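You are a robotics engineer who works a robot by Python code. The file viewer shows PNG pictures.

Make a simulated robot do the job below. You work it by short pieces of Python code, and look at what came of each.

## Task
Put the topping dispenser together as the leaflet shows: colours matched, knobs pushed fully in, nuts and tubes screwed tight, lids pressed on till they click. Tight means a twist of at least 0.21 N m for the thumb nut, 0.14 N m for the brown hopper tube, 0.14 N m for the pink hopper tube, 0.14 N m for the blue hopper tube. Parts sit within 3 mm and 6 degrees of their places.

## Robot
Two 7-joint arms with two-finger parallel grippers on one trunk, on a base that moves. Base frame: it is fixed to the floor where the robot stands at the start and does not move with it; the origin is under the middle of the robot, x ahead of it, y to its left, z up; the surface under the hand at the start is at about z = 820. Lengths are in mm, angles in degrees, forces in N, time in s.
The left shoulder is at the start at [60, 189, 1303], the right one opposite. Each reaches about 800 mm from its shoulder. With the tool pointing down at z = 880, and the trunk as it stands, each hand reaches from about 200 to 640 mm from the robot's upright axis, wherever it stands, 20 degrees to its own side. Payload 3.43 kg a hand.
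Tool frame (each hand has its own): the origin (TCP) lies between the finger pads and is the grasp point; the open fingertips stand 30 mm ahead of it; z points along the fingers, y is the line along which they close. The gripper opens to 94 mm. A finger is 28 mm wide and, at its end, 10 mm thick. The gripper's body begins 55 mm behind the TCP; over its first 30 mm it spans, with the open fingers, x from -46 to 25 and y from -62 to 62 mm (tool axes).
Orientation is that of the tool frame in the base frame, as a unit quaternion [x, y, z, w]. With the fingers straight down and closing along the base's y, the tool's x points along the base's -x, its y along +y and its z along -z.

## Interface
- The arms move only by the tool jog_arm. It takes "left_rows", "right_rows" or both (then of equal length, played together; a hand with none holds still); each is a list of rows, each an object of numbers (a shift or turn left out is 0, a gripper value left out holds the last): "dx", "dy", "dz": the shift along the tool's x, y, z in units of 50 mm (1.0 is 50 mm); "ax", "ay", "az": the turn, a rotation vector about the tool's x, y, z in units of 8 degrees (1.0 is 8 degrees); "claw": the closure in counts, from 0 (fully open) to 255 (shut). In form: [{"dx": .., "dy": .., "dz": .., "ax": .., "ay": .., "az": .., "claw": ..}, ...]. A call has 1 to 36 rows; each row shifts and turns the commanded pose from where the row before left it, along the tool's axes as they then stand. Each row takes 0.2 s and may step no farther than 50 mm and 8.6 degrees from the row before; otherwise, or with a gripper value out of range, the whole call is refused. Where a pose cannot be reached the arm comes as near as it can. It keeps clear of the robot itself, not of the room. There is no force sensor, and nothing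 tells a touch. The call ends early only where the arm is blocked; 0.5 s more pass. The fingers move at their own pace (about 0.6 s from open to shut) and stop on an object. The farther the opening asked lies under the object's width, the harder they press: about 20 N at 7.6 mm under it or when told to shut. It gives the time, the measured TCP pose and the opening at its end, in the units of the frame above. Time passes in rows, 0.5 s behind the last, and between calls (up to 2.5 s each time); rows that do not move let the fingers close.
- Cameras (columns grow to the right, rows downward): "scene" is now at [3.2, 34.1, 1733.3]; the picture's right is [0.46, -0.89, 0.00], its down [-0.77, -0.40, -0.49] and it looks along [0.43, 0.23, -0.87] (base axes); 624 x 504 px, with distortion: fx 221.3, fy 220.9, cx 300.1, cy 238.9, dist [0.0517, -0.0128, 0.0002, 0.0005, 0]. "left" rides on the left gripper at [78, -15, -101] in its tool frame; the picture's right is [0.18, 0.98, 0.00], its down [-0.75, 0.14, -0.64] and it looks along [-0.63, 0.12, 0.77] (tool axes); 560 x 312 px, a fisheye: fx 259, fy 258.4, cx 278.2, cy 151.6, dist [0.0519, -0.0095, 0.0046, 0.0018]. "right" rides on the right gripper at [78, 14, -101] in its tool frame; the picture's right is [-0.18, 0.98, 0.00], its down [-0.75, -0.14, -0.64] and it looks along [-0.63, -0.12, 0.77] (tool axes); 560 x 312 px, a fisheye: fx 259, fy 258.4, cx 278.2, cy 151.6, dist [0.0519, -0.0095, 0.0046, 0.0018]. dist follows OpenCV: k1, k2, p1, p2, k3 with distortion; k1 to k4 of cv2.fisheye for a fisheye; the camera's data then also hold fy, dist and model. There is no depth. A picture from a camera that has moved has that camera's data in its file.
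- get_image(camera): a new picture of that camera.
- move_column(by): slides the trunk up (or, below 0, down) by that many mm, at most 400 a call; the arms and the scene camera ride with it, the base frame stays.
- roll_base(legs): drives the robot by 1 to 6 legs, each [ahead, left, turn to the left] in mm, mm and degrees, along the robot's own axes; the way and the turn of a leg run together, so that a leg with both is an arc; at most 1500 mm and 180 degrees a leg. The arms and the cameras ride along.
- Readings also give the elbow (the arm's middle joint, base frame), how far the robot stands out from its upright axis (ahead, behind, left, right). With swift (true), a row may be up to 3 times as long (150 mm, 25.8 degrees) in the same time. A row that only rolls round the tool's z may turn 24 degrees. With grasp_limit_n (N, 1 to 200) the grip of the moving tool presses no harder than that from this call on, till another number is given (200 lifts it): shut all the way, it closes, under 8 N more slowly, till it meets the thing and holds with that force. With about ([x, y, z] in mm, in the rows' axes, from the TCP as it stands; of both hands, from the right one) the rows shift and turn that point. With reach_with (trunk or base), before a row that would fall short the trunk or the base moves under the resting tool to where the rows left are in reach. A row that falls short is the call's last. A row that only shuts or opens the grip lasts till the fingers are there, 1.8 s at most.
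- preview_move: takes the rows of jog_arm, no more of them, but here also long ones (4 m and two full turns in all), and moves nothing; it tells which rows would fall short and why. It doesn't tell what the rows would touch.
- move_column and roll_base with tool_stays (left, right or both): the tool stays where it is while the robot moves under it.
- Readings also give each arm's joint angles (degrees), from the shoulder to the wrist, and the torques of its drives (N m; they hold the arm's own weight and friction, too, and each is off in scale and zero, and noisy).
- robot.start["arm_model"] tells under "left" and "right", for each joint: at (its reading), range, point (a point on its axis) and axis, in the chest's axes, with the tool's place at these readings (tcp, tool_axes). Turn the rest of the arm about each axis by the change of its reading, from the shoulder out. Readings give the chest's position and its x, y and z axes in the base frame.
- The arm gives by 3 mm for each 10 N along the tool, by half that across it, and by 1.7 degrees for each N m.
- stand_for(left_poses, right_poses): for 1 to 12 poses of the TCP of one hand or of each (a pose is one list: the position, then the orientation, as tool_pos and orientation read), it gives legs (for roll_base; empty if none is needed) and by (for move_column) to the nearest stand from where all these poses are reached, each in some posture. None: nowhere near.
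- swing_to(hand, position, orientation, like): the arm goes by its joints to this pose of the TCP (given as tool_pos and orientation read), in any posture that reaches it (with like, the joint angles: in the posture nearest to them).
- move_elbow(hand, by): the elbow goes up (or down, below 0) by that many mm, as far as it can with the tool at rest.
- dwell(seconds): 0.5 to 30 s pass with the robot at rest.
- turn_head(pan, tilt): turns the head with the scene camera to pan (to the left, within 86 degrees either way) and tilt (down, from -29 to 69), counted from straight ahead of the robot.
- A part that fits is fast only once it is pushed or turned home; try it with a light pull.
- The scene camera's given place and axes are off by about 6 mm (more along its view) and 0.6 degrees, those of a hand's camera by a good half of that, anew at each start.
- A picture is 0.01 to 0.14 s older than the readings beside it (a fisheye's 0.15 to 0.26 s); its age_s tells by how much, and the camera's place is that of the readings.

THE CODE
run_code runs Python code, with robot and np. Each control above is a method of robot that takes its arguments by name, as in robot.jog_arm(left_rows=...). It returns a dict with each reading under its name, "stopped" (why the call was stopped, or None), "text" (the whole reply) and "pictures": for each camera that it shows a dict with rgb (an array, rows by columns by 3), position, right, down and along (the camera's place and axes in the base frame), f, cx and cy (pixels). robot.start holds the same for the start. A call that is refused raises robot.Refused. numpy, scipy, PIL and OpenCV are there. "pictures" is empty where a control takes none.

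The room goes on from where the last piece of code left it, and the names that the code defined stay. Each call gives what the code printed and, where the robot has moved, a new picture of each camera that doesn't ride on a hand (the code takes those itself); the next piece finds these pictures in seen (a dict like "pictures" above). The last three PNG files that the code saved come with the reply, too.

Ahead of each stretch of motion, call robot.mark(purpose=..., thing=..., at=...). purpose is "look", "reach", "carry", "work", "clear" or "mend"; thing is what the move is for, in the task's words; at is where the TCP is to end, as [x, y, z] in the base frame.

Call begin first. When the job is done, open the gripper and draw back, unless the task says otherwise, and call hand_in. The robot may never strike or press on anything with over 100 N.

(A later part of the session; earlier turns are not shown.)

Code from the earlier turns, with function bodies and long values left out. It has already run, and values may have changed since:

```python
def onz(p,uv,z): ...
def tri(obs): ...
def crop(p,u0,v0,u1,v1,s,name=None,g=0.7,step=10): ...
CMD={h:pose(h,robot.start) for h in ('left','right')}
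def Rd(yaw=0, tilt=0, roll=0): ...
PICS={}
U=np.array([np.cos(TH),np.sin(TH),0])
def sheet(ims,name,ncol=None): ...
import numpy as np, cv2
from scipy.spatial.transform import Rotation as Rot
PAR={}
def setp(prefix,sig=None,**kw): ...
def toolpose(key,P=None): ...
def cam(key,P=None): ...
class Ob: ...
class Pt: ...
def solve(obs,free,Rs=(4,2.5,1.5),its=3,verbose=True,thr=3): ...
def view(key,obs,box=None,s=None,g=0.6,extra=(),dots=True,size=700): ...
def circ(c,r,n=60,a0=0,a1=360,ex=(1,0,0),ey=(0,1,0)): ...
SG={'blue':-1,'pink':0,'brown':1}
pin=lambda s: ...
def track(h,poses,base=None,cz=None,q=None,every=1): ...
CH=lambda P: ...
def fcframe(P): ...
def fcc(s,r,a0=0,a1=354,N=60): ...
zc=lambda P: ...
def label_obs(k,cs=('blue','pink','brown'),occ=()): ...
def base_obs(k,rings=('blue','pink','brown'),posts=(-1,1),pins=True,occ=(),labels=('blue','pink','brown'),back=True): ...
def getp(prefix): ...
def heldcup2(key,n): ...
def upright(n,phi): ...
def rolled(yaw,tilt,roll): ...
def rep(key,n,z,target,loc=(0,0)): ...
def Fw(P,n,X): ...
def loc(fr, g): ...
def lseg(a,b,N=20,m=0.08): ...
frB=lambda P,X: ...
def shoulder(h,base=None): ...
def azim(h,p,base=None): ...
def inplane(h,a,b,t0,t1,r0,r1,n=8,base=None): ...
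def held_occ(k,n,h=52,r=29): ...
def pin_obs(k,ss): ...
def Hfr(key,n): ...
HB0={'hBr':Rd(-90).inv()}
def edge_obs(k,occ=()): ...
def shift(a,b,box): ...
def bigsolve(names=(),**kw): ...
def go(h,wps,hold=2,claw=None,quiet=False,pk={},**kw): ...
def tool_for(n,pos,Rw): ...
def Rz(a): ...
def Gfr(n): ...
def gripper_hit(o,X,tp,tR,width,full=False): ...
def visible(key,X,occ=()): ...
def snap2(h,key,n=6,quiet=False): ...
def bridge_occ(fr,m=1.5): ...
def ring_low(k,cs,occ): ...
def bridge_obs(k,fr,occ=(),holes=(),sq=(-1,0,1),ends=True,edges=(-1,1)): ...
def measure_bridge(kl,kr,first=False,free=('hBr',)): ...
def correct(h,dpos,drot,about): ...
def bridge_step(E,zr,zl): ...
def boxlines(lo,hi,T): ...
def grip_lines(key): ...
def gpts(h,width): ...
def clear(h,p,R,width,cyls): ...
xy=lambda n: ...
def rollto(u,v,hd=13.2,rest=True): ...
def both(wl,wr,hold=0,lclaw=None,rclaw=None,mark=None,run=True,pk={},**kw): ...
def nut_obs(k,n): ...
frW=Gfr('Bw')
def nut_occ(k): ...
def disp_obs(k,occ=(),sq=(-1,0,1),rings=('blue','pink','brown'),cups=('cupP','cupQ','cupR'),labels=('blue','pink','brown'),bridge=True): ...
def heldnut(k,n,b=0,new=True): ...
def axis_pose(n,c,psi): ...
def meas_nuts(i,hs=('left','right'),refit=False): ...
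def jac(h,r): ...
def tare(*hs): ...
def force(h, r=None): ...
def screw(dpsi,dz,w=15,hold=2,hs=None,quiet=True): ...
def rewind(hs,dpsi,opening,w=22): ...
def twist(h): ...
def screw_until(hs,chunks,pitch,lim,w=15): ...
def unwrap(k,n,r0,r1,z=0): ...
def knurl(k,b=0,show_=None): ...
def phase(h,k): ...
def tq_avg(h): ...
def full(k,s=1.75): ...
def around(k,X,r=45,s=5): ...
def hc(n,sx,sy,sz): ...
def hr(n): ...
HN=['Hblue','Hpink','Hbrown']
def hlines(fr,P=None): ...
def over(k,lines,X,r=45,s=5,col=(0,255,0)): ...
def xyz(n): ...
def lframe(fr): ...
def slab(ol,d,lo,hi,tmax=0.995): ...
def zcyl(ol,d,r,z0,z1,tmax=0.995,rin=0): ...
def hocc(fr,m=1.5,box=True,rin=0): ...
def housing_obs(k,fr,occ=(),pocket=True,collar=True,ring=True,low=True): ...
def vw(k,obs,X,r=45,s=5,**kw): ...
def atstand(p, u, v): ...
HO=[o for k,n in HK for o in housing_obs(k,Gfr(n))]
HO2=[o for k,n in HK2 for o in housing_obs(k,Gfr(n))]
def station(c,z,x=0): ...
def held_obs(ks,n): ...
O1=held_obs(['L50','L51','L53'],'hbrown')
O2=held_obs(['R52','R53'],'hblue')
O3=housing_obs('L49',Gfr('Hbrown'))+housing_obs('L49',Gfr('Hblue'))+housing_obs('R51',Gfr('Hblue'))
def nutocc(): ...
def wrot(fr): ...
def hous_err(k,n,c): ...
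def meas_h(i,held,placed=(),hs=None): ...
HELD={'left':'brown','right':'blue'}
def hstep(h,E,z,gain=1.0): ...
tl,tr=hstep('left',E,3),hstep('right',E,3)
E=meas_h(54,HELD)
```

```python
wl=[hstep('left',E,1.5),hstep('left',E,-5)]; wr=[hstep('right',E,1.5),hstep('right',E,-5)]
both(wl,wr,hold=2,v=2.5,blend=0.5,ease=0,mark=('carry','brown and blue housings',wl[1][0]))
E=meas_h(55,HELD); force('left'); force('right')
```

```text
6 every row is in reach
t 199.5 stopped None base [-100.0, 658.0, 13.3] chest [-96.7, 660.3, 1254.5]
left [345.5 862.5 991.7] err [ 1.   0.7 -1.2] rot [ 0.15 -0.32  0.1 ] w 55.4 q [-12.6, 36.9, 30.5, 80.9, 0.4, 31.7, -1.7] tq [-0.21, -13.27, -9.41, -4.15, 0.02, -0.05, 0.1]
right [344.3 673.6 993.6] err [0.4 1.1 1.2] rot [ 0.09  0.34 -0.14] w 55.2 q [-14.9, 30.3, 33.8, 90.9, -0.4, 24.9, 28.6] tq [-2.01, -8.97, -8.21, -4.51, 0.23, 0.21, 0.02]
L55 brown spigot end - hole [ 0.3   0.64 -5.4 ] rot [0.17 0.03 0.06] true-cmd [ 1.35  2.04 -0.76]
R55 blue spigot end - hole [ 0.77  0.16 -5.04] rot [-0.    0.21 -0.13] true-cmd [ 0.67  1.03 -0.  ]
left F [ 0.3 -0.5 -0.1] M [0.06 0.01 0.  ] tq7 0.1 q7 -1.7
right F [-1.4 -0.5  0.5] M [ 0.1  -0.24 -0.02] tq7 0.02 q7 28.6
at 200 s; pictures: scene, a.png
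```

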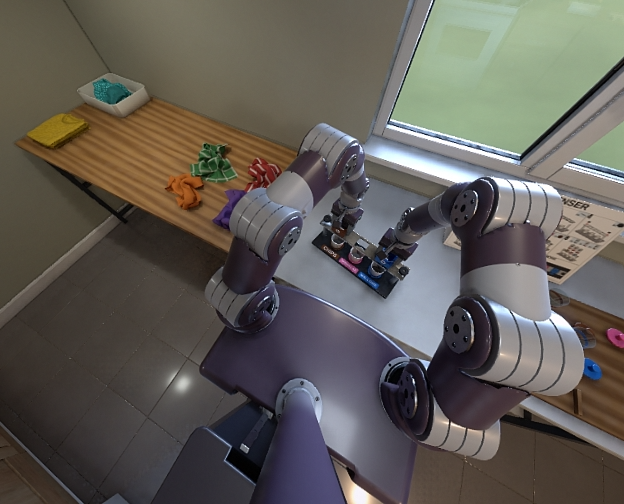

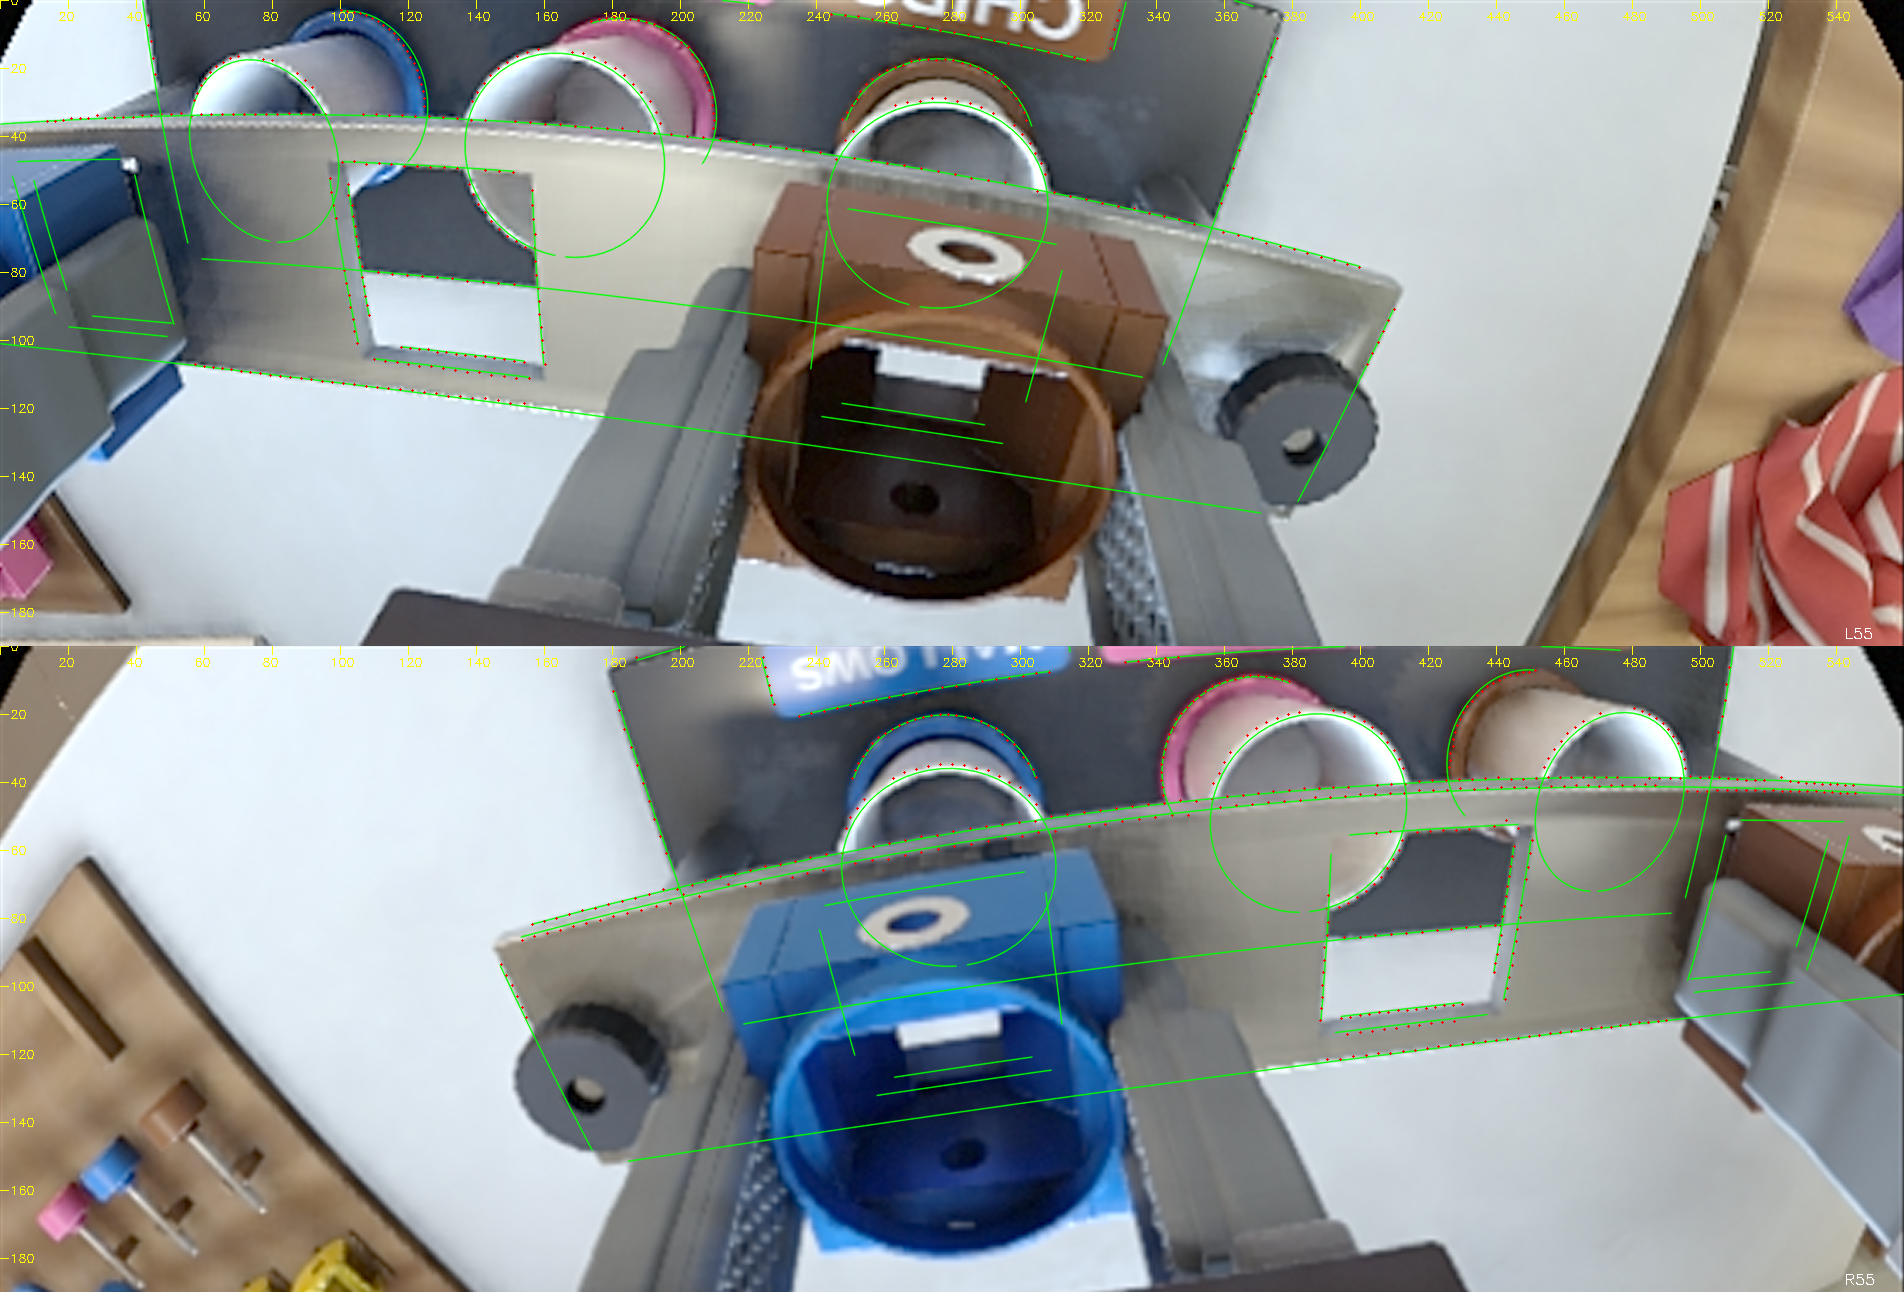

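```python
wl=[hstep('left',E,-17.2,0.5)]; wr=[hstep('right',E,-17.2,0.5)]
both(wl,wr,hold=2,v=4,ease=0,mark=('work','brown and blue housings',wl[0][0]))
E=meas_h(56,HELD); force('left'); force('right')
for k,n in (('L56','hbrown'),('R56','hblue')):
    HB0['tmp']=HB0[n]; setp('tmp',**{a:(PAR[n+'.'+a],1 if a in 'xyz' else 0.5) for a in 'xyzabc'}); solve(held_obs([k],'tmp'),['tmp'],Rs=(3,2))
```

```text
6 every row is in reach
t 200.8 stopped None base [-100.1, 658.0, 13.3] chest [-96.5, 660.5, 1256.0]
left [344.8 862.2 983.1] err [0.5 0.7 2. ] rot [ 0.12 -0.53  0.13] w 55.4 q [-12.7, 38.4, 30.7, 79.9, 0.2, 30.8, -1.5] tq [0.25, -9.56, -6.75, -2.97, -0.06, -0.2, 0.08]
right [342.5 672.5 984.2] err [-1.   0.1  3.9] rot [ 0.31 -0.01 -0.32] w 55.2 q [-15.0, 31.7, 34.3, 90.2, -0.7, 23.4, 29.0] tq [-1.36, -6.15, -6.85, -3.76, 0.18, 0.08, -0.04]
L56 brown spigot end - hole [  1.15  -0.22 -13.61] rot [ 0.22 -0.24  0.04] true-cmd [2.13 1.38 2.83]
R56 blue spigot end - hole [  0.93   0.02 -13.88] rot [ 0.13 -0.27 -0.18] true-cmd [0.9  0.85 3.32]
left F [ 1.1  0.4 -9.1] M [ 0.02  0.03 -0.01] tq7 0.08 q7 -1.5
right F [-0.1 -1.1 -6.1] M [ 0.18 -0.17  0.02] tq7 -0.04 q7 29.0
tmp x=0.24(0.07) y=0.12(0.06) z=7.72(0.12) a=-0.45(0.32) b=0.17(0.13) c=-0.17(0.16)
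tmp x=-0.17(0.08) y=-0.19(0.06) z=7.26(0.14) a=-0.18(0.32) b=0.50(0.14) c=0.21(0.18)
at 201 s; pictures: scene, a.png
```

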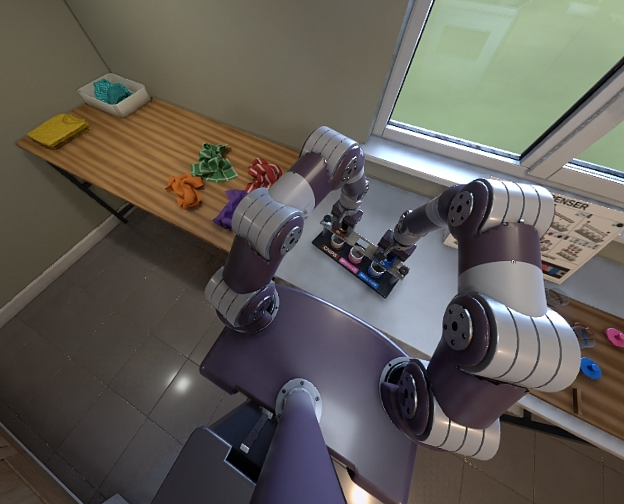

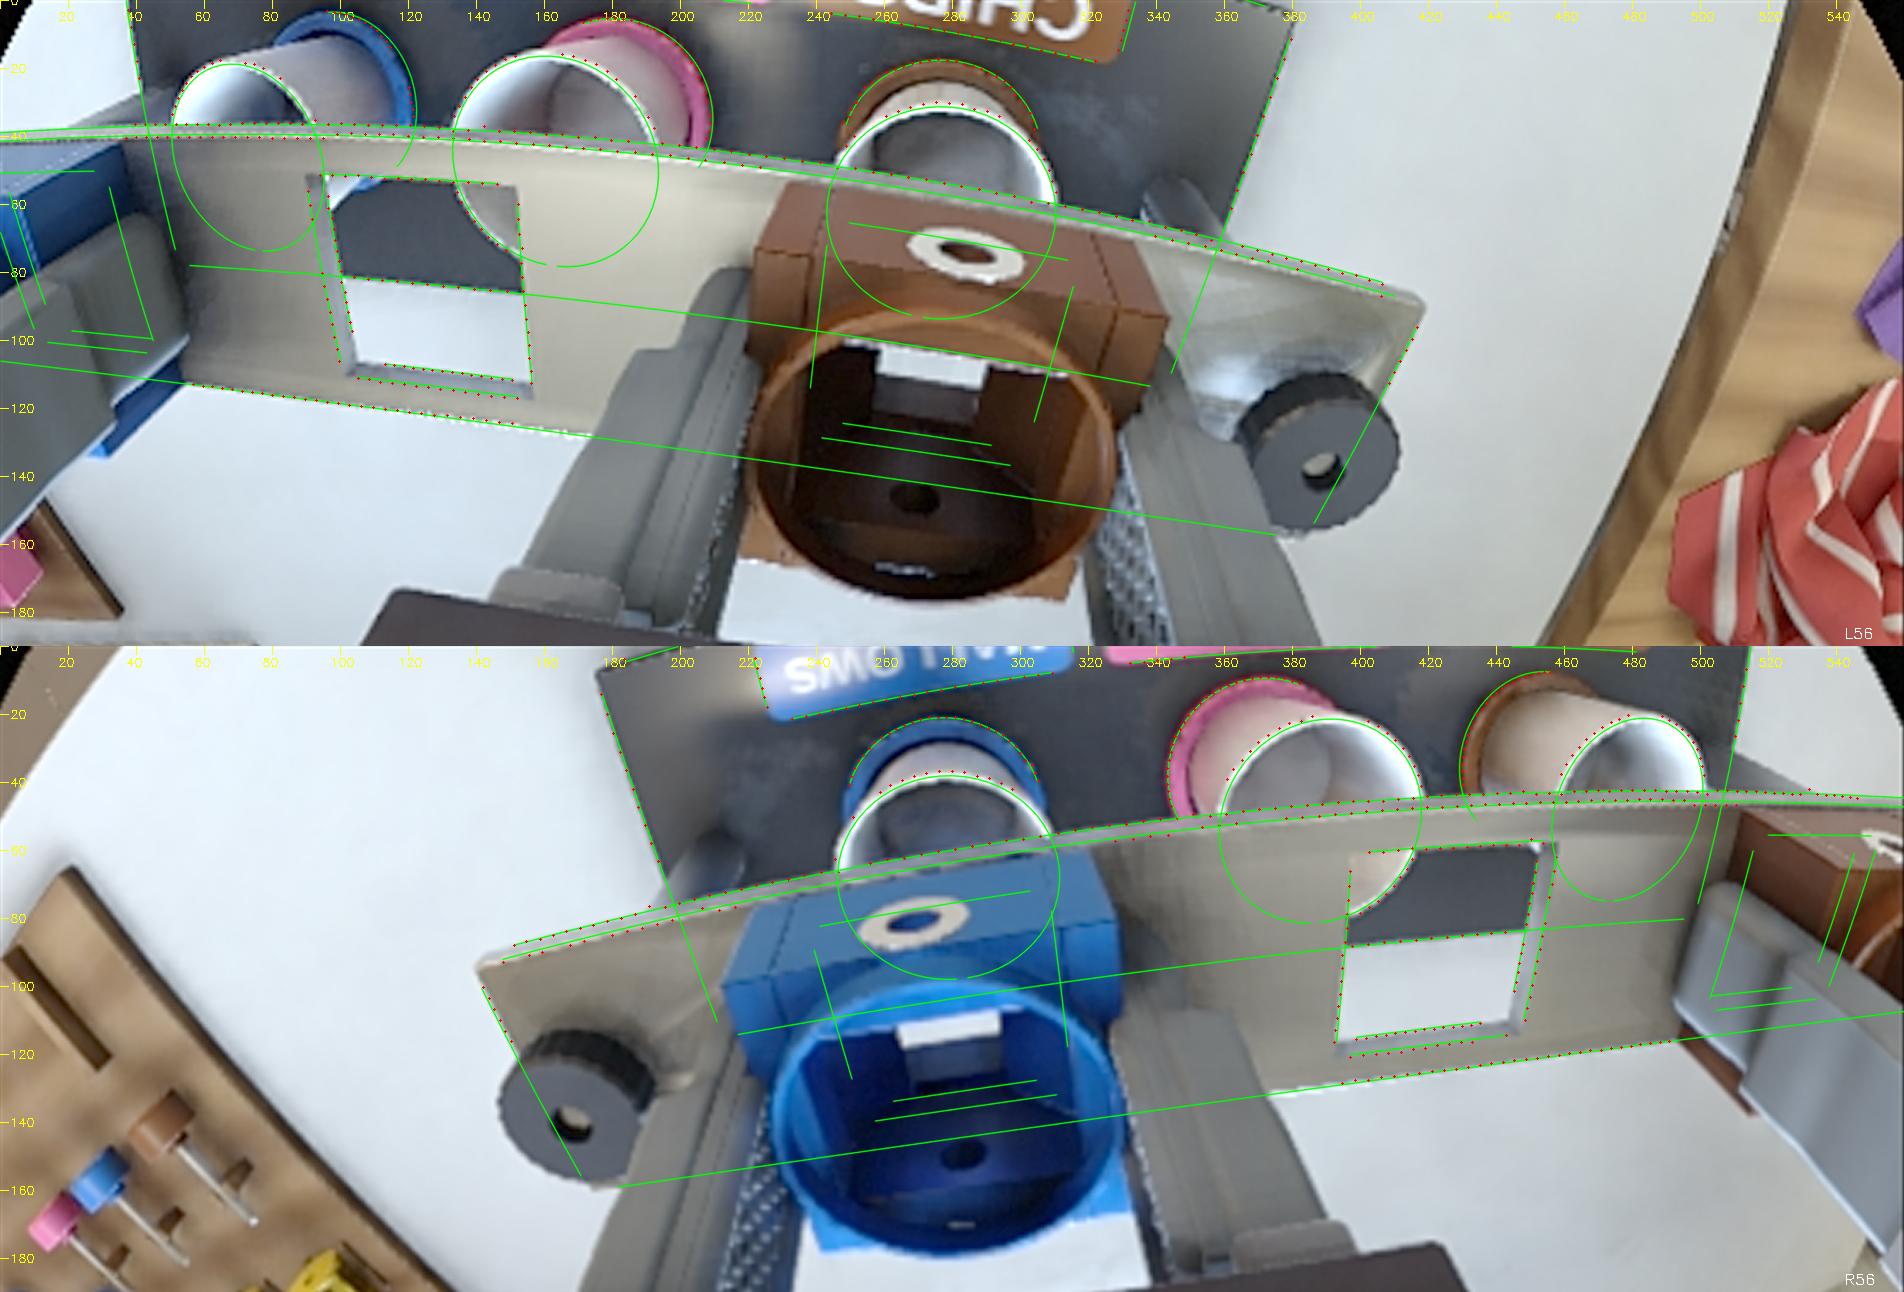

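```python
wl=[(CMD['left'][0]+[0,0,5.5],CMD['left'][1])]; wr=[(CMD['right'][0]+[0,0,5.5],CMD['right'][1])]
both(wl,wr,hold=2,v=3,ease=0,mark=('work','brown and blue housings',wl[0][0]))
E=meas_h(57,HELD); force('left'); force('right')
```

```text
4 every row is in reach
t 201.7 stopped None base [-100.0, 658.0, 13.3] chest [-96.3, 661.6, 1254.3]
left [346.3 863.5 985.9] err [ 2.   2.  -0.7] rot [ 0.01 -0.3   0.13] w 55.4 q [-12.6, 37.8, 30.7, 80.4, 0.4, 31.1, -1.8] tq [0.04, -12.65, -9.36, -4.31, 0.0, -0.01, 0.1]
right [344.1 671.5 987.3] err [ 0.6 -0.9  1.5] rot [ 0.08 -0.24 -0.09] w 55.2 q [-15.1, 30.9, 34.4, 90.8, -1.3, 23.3, 29.7] tq [-2.0, -8.38, -8.35, -5.29, 0.26, 0.24, 0.0]
L57 brown spigot end - hole [  0.48  -0.2  -11.84] rot [ 0.08 -0.01  0.01] true-cmd [ 1.67  1.53 -0.9 ]
R57 blue spigot end - hole [  1.29   0.12 -11.91] rot [-0.04 -0.39 -0.06] true-cmd [ 1.16  1.1  -0.21]
left F [ 0.8 -0.1 -0.8] M [0.03 0.12 0.  ] tq7 0.1 q7 -1.8
right F [-0.1  0.4 -0.1] M [ 0.01  0.   -0.01] tq7 0.0 q7 29.7
at 202 s; pictures: scene, a.png
```

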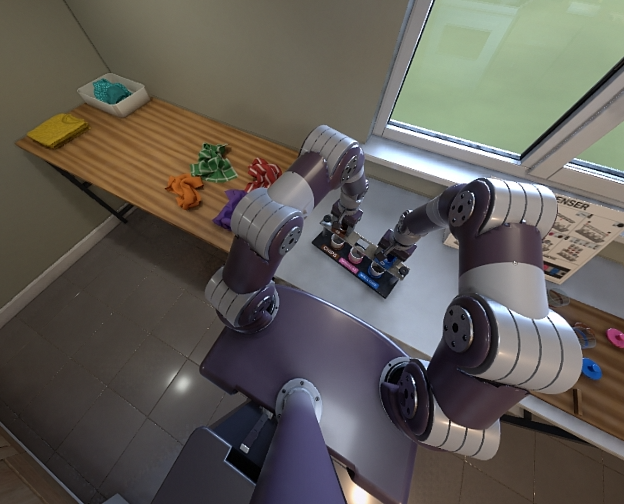

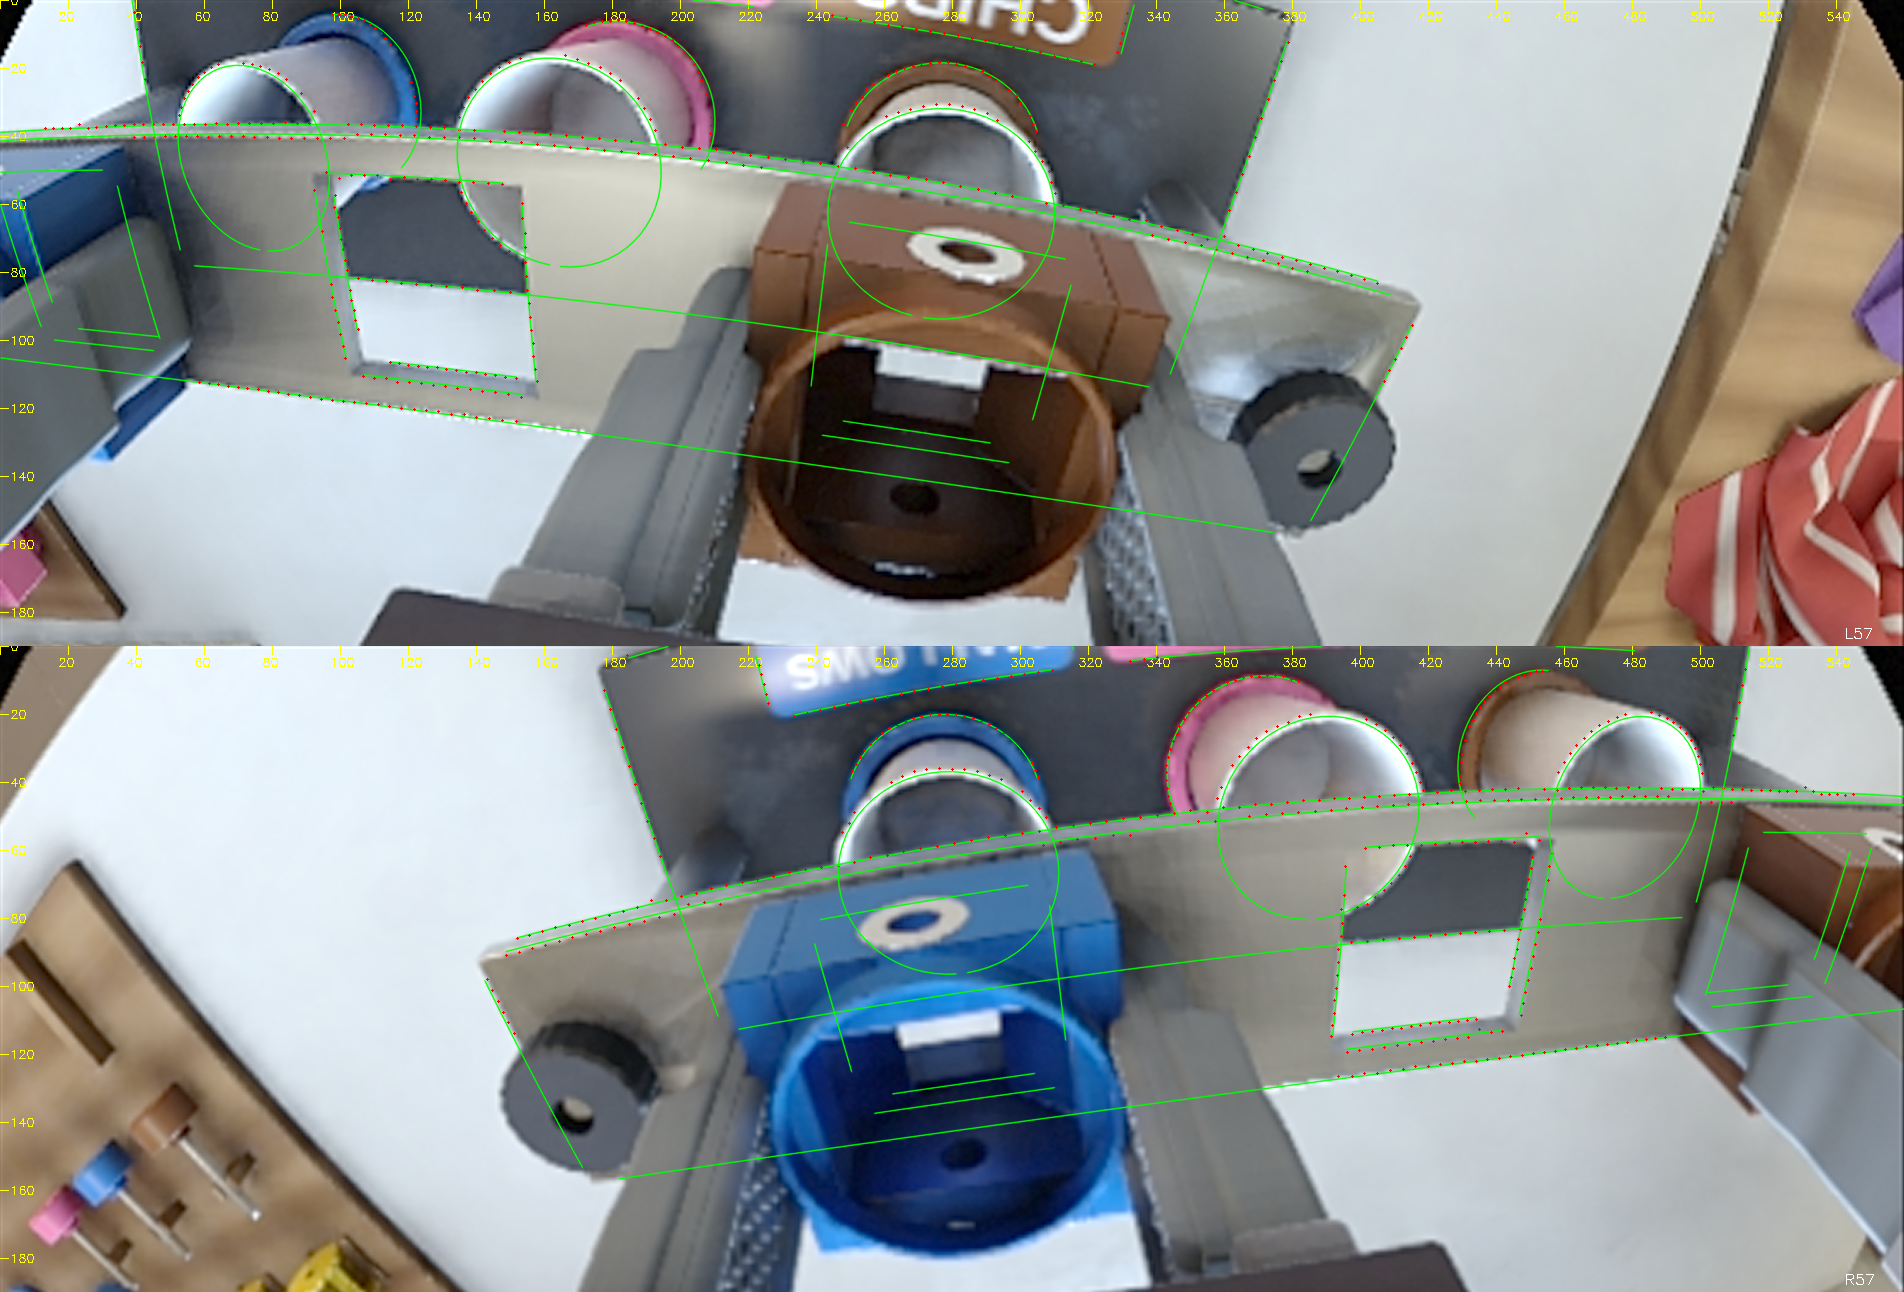

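```python
sheet([crop(PICS['L17'],420,5,520,135,7),crop(PICS['L17'],330,0,450,110,7),crop(PICS['L33'],405,0,555,140,5),crop(PICS['R11'],15,70,185,170,4.5),crop(PICS['L51'],295,20,445,100,5.3),crop(PICS['L4'],310,45,500,195,4)],'a.png',2)
sheet([full('L51',3.4)],'b.png')
```

```text
at 202 s; pictures: b.png
```

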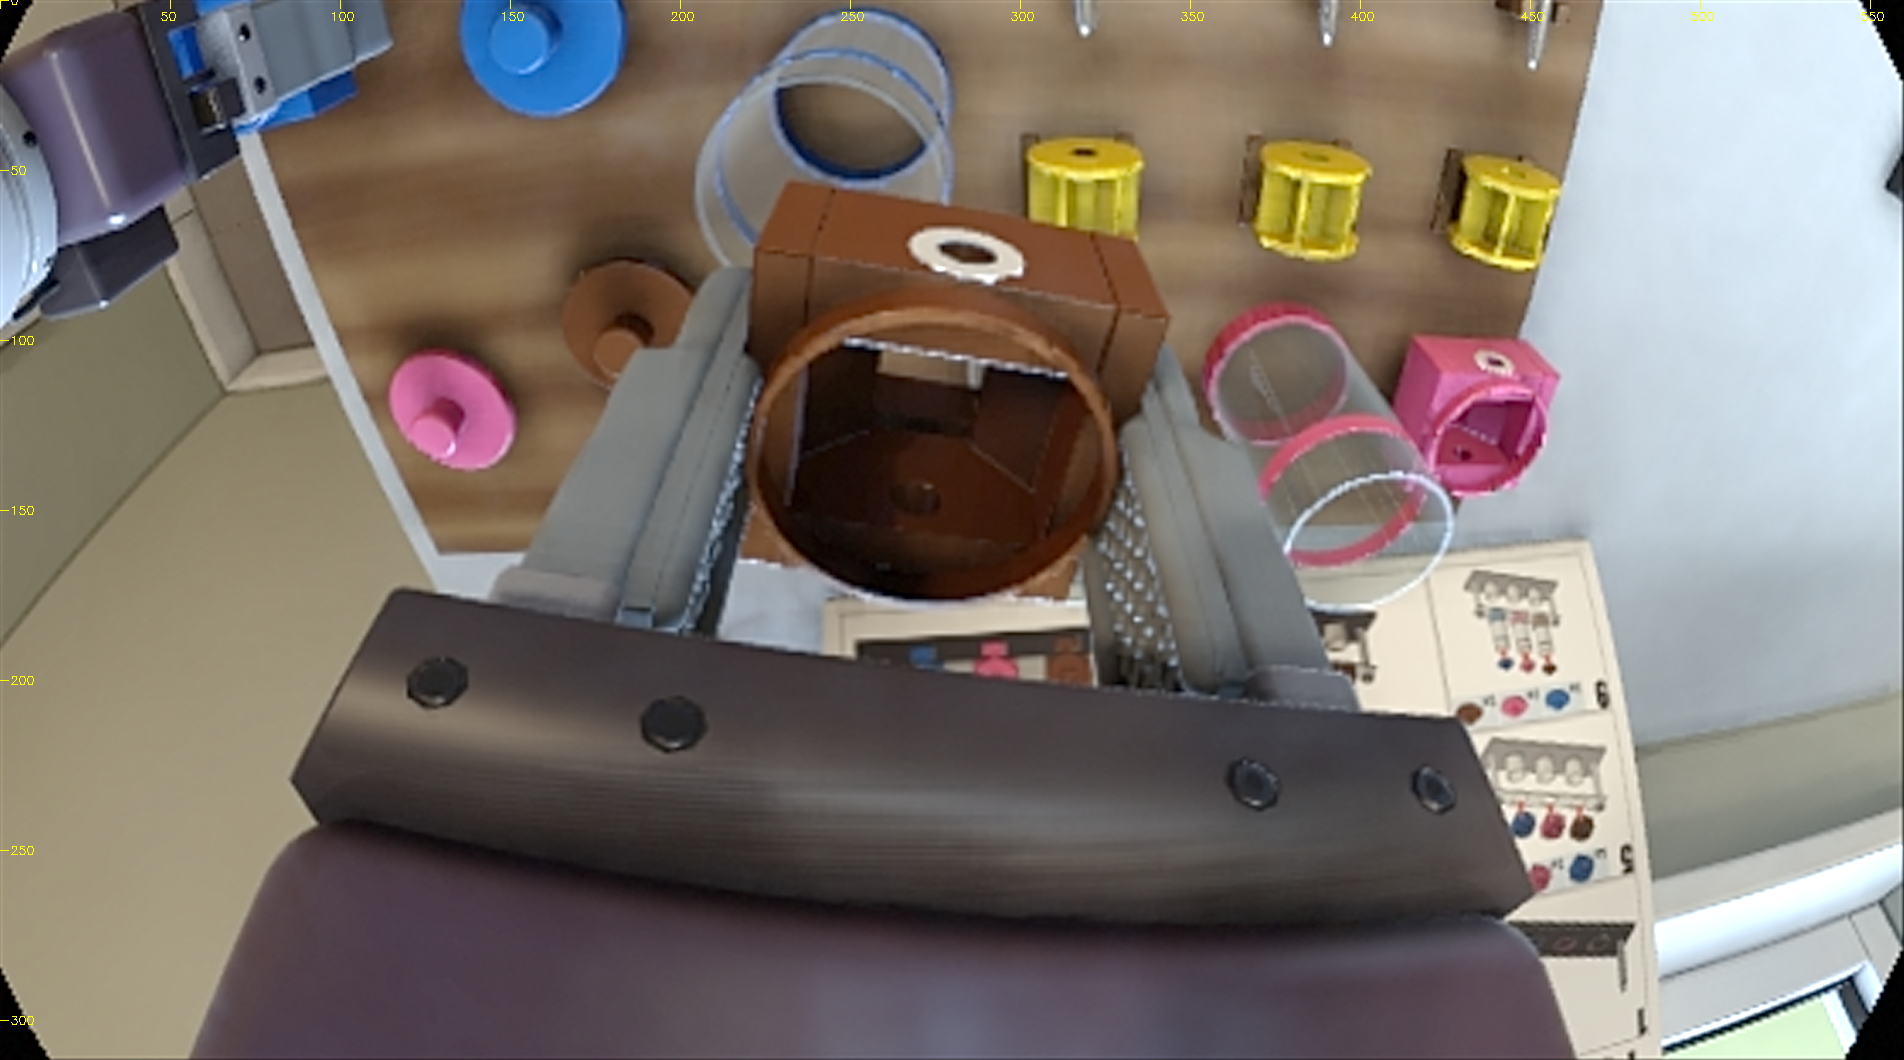

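```python
sheet([crop(PICS['L17'],420,5,520,135,7),crop(PICS['L17'],330,0,450,110,7)],'a.png',2)
sheet([crop(PICS['L33'],405,0,555,140,6),crop(PICS['R11'],15,70,185,170,5.5),crop(PICS['L4'],310,45,500,195,5)],'b.png',2)
```

```text
at 202 s; pictures: a.png, b.png
```

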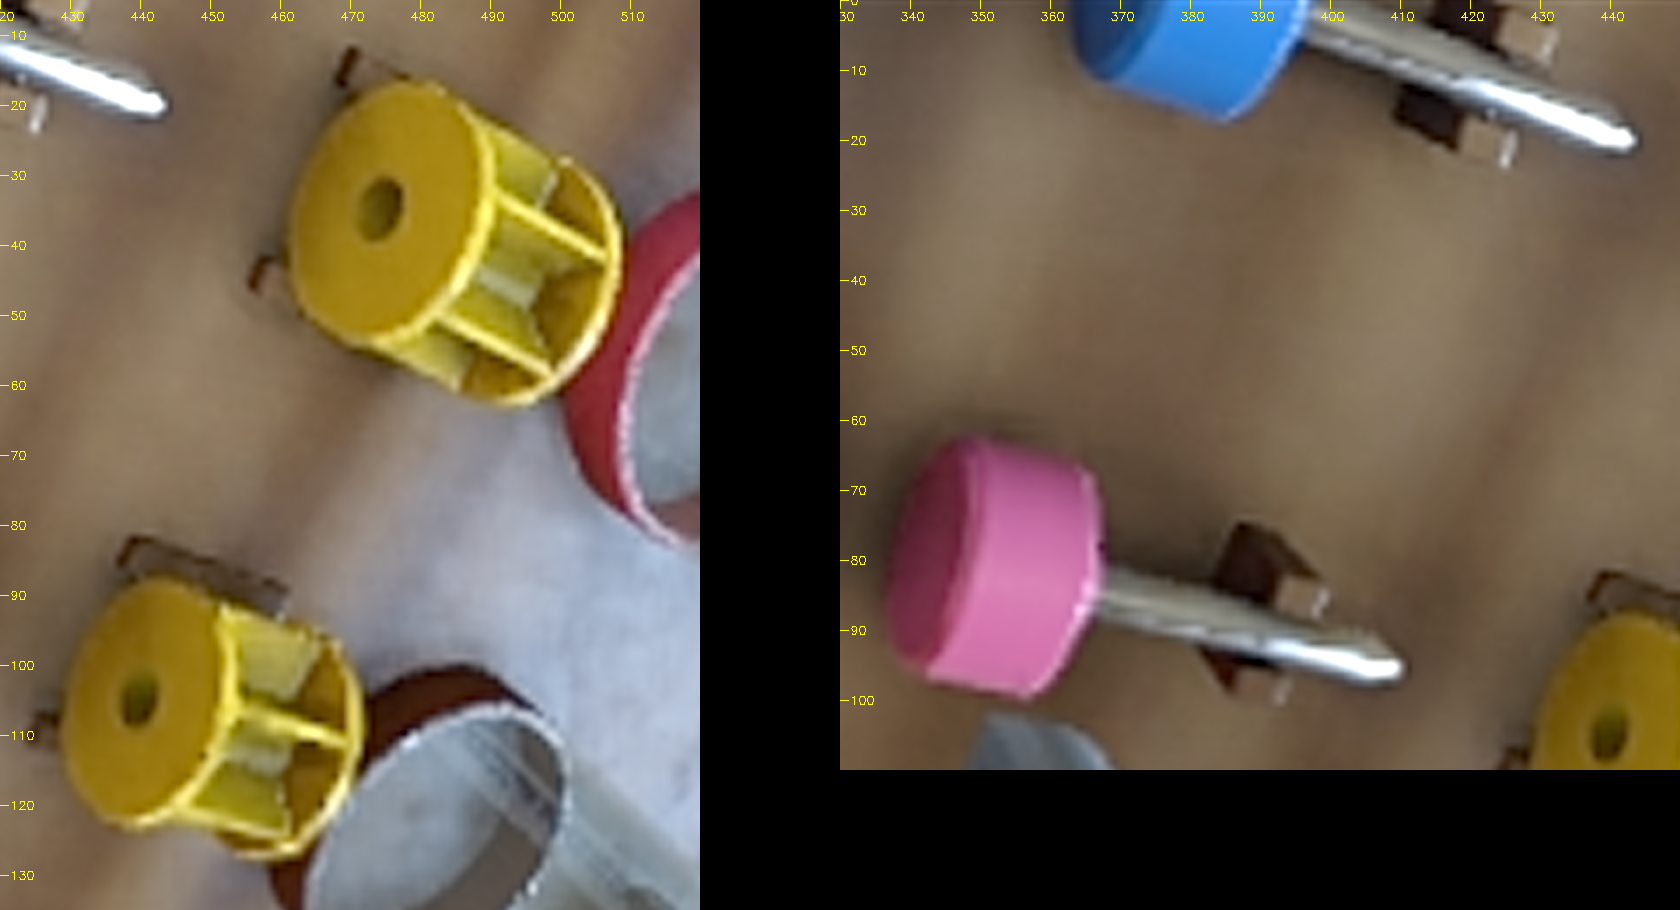

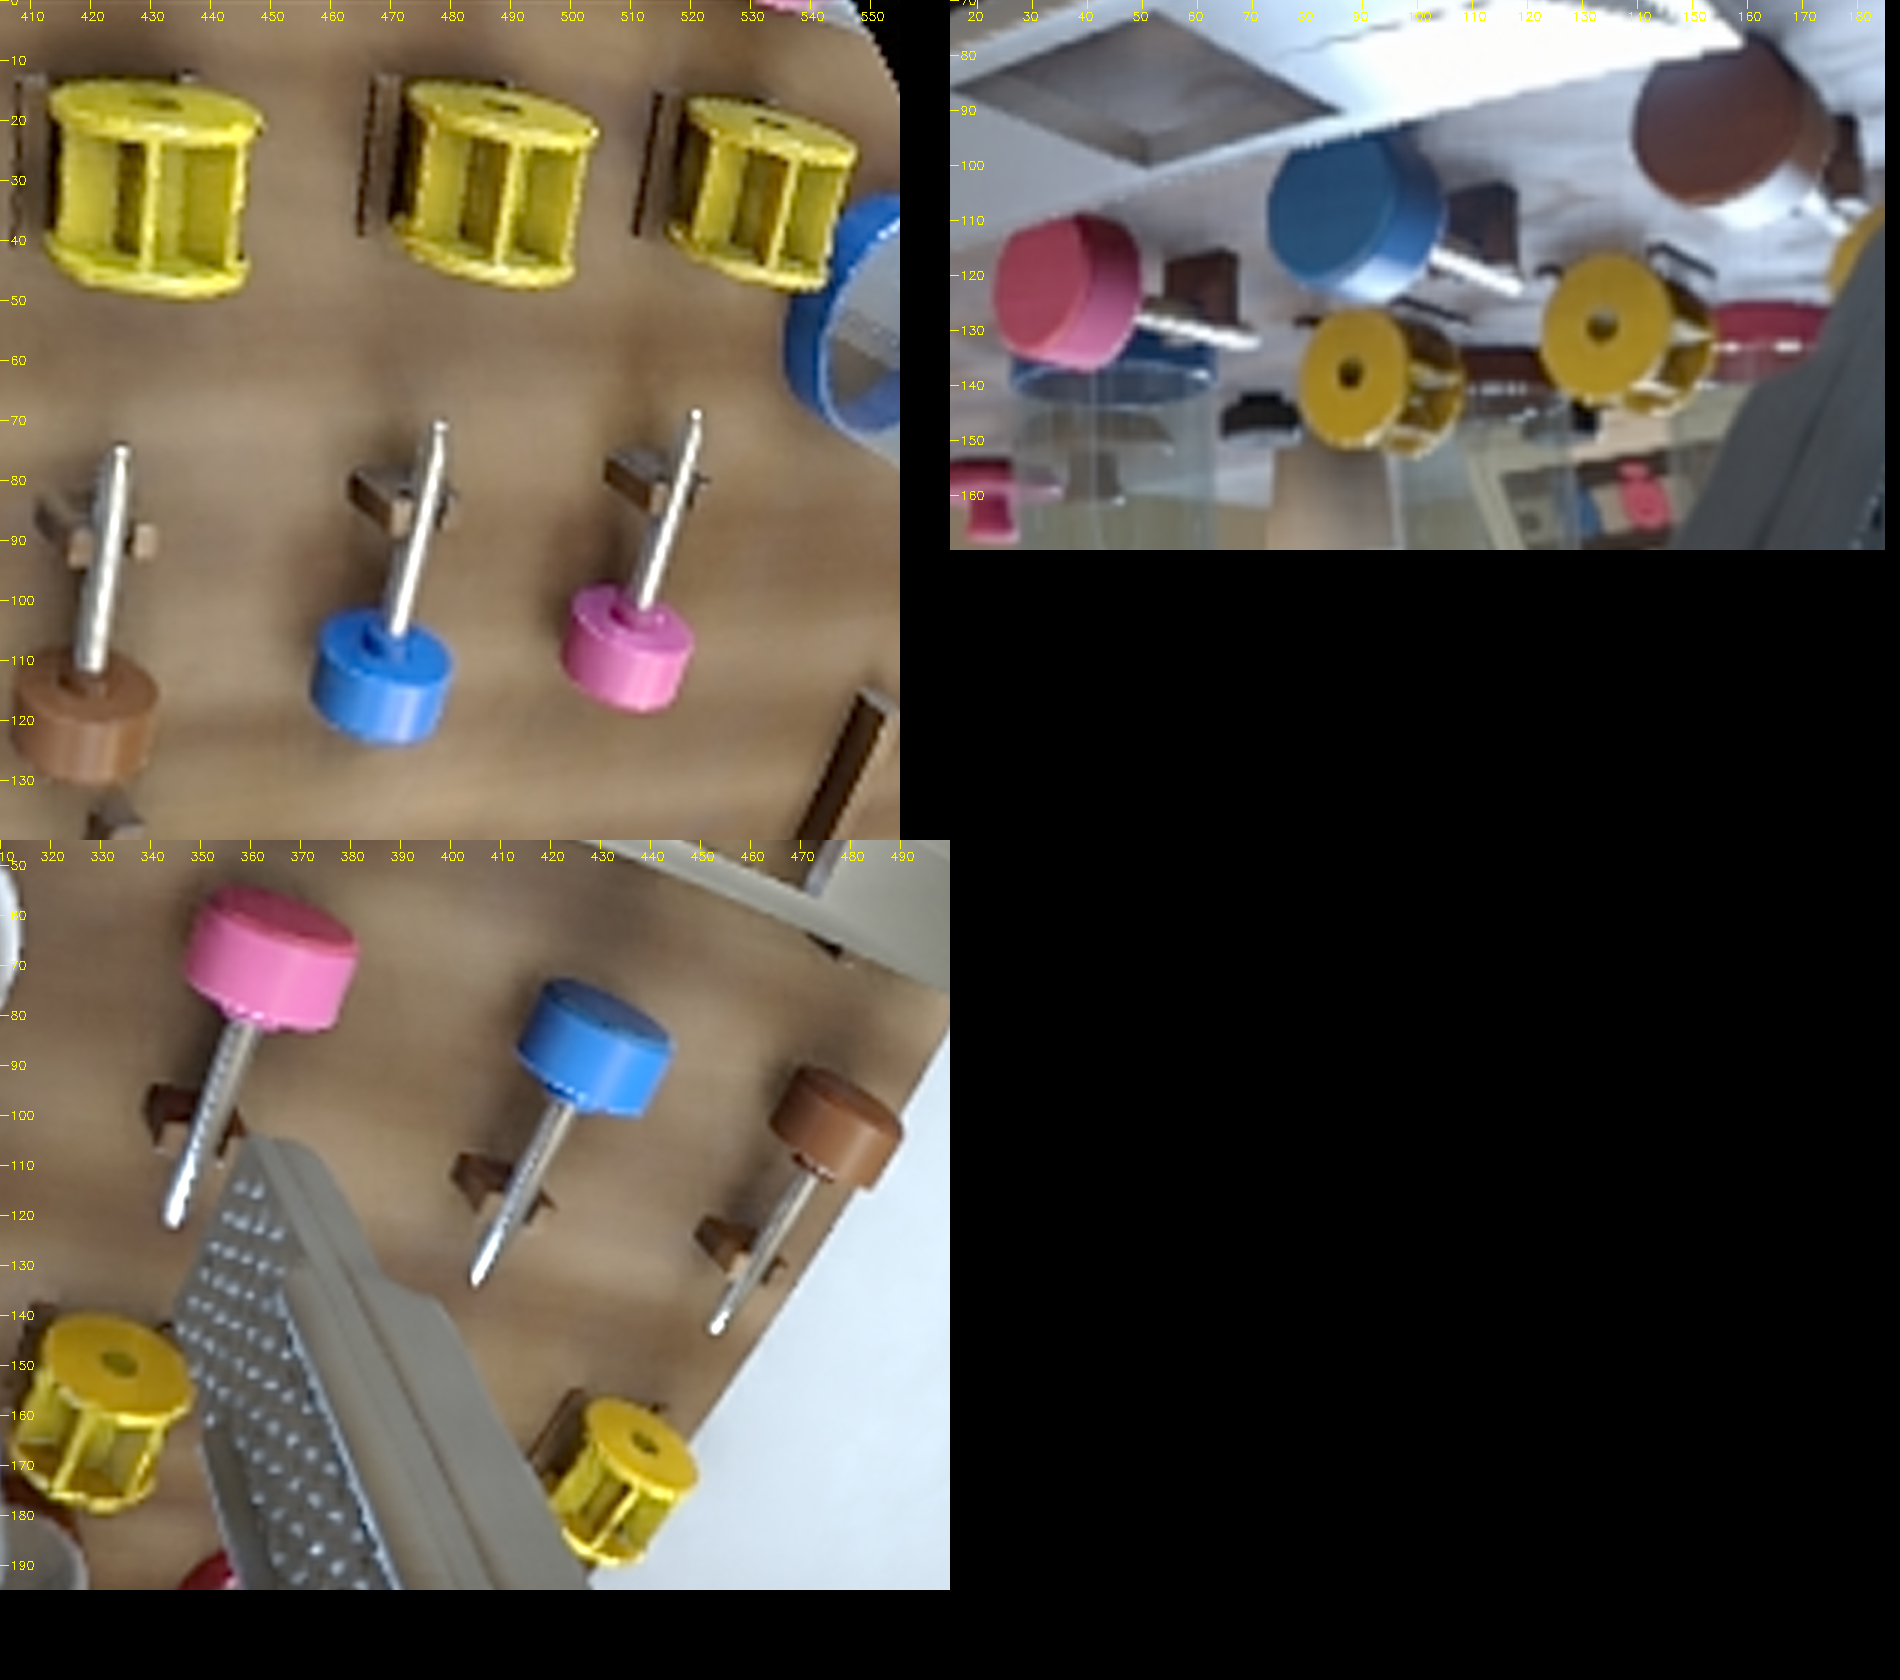

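```python
Fp={'w0':[('L17',(439.6,104.6)),('R11',(88,138)),('L51',(319,44.5)),('L4',(333.8,149.8))],'w1':[('L17',(474,34.6)),('R11',(133.6,129.4)),('L51',(387,46))],'w2':[('L51',(445,50)),('L4',(438.8,165.4))]}
Bp={'w2':('L33',(430.8,17.2)),'w1':('L33',(488.6,17.8)),'w0':('L33',(533,20.4))}
setp('Wm',r=(18,2),hl=(14,2),rb=(3.7,1),t=(2,0.5))
WP=[]
for n,L in Fp.items():
    X,e=tri([(cam(k),uv) for k,uv in L]); print(n,X,e,onz(cam(Bp[n][0]),Bp[n][1],X[2]))
    c=X+14*U; setp(n,x=(c[0],5),y=(c[1],5),z=(c[2],5),yaw=(13.2,5),a=(0,.01),b=(0,.01))
    WP+=[Pt(k,lambda P,o=None,n=n:Gfr(n)(P,[[-P['Wm.hl'],0,0]])[0],uv,0.6) for k,uv in L]+[Pt(Bp[n][0],lambda P,o=None,n=n:Gfr(n)(P,[[P['Wm.hl'],0,0]])[0],Bp[n][1],0.6)]
WN=['w0','w1','w2']
YEL=(0.6,0.6,-1)
def xcirc(x,r,a0=0,a1=360,N=40): return circ([x,0,0],r,N,a0,a1-(360/N if a1-a0==360 else 0),(0,1,0),(0,0,1))
def wheel_obs(k,fr,occ=(),bore=True):
    O,M=lframe(fr); ol=M@(cam(k)['position']-O); out=[]; hl=PAR['Wm.hl']; az=np.degrees(np.arctan2(ol[2],ol[1])); rho=np.hypot(ol[1],ol[2]); ha=np.degrees(np.arccos(min(1,PAR['Wm.r']/rho)))
    for s in(-1,1):
        if ol[0]*s>hl:   # outer face seen: silhouette is the far arc of that face
            out.append(Ob(k,loc(fr,lambda P,s=s:xcirc(s*P['Wm.hl'],P['Wm.r'],az+ha+3,az+360-ha-3,30)),'wface',occ=occ))
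            if bore and (abs(ol[0])-hl)>0.4*rho: out.append(Ob(k,loc(fr,lambda P,s=s:xcirc(s*P['Wm.hl'],P['Wm.rb'],N=14)),'wbore',occ=occ,R=1.5,w=0.7))
        else: out.append(Ob(k,loc(fr,lambda P,s=s:xcirc(s*P['Wm.hl'],P['Wm.r'],az-ha+8,az+ha-8,30)),'wback',occ=occ))
    return out
solve(WP,['Wm.hl']+WN,verbose=False)
WK=[('L17','w0'),('L17','w1'),('R11','w0'),('R11','w1'),('L51','w1'),('L51','w2'),('L33','w0'),('L33','w1'),('L33','w2'),('L4','w2'),('R3','w0'),('R3','w1'),('R3','w2'),('L6','w1'),('L6','w2')]
WO=[o for k,n in WK for o in wheel_obs(k,Gfr(n))]
solve(WO+WP,['Wm']+WN,Rs=(3,2,1.5))
sheet([vw(k,WO,xyz(n),28,7) for k,n in WK],'a.png',5)
```

```text
w0 [516.62 179.18 848.25] [array([0.9, 0.7]), array([ 0.1, -0.2]), array([ 0.5, -0.7]), array([-0.4, -0.3])] [543.98 186.54 848.25]
w1 [498.7  256.94 848.  ] [array([0.9, 1.1]), array([ 0.3, -0.4]), array([ 0.1, -0.9])] [525.96 263.14 848.  ]
w2 [480.67 336.19 847.61] [array([ 0.5, -0.3]), array([-0.5,  0.1])] [507.81 341.23 847.61]
Wm r=18.15(0.10) hl=14.81(0.07) rb=4.21(0.20) t=2.00(0.50)
w0 x=529.61(0.14) y=182.69(0.14) z=848.63(0.19) yaw=12.90(0.71) a=-0.00(0.01) b=-0.00(0.01)
w1 x=512.03(0.10) y=260.31(0.12) z=848.51(0.16) yaw=12.63(0.54) a=0.00(0.01) b=0.00(0.01)
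w2 x=493.94(0.08) y=338.25(0.22) z=849.95(0.23) yaw=12.88(0.65) a=0.00(0.01) b=0.00(0.01)
at 202 s; pictures: a.png
```

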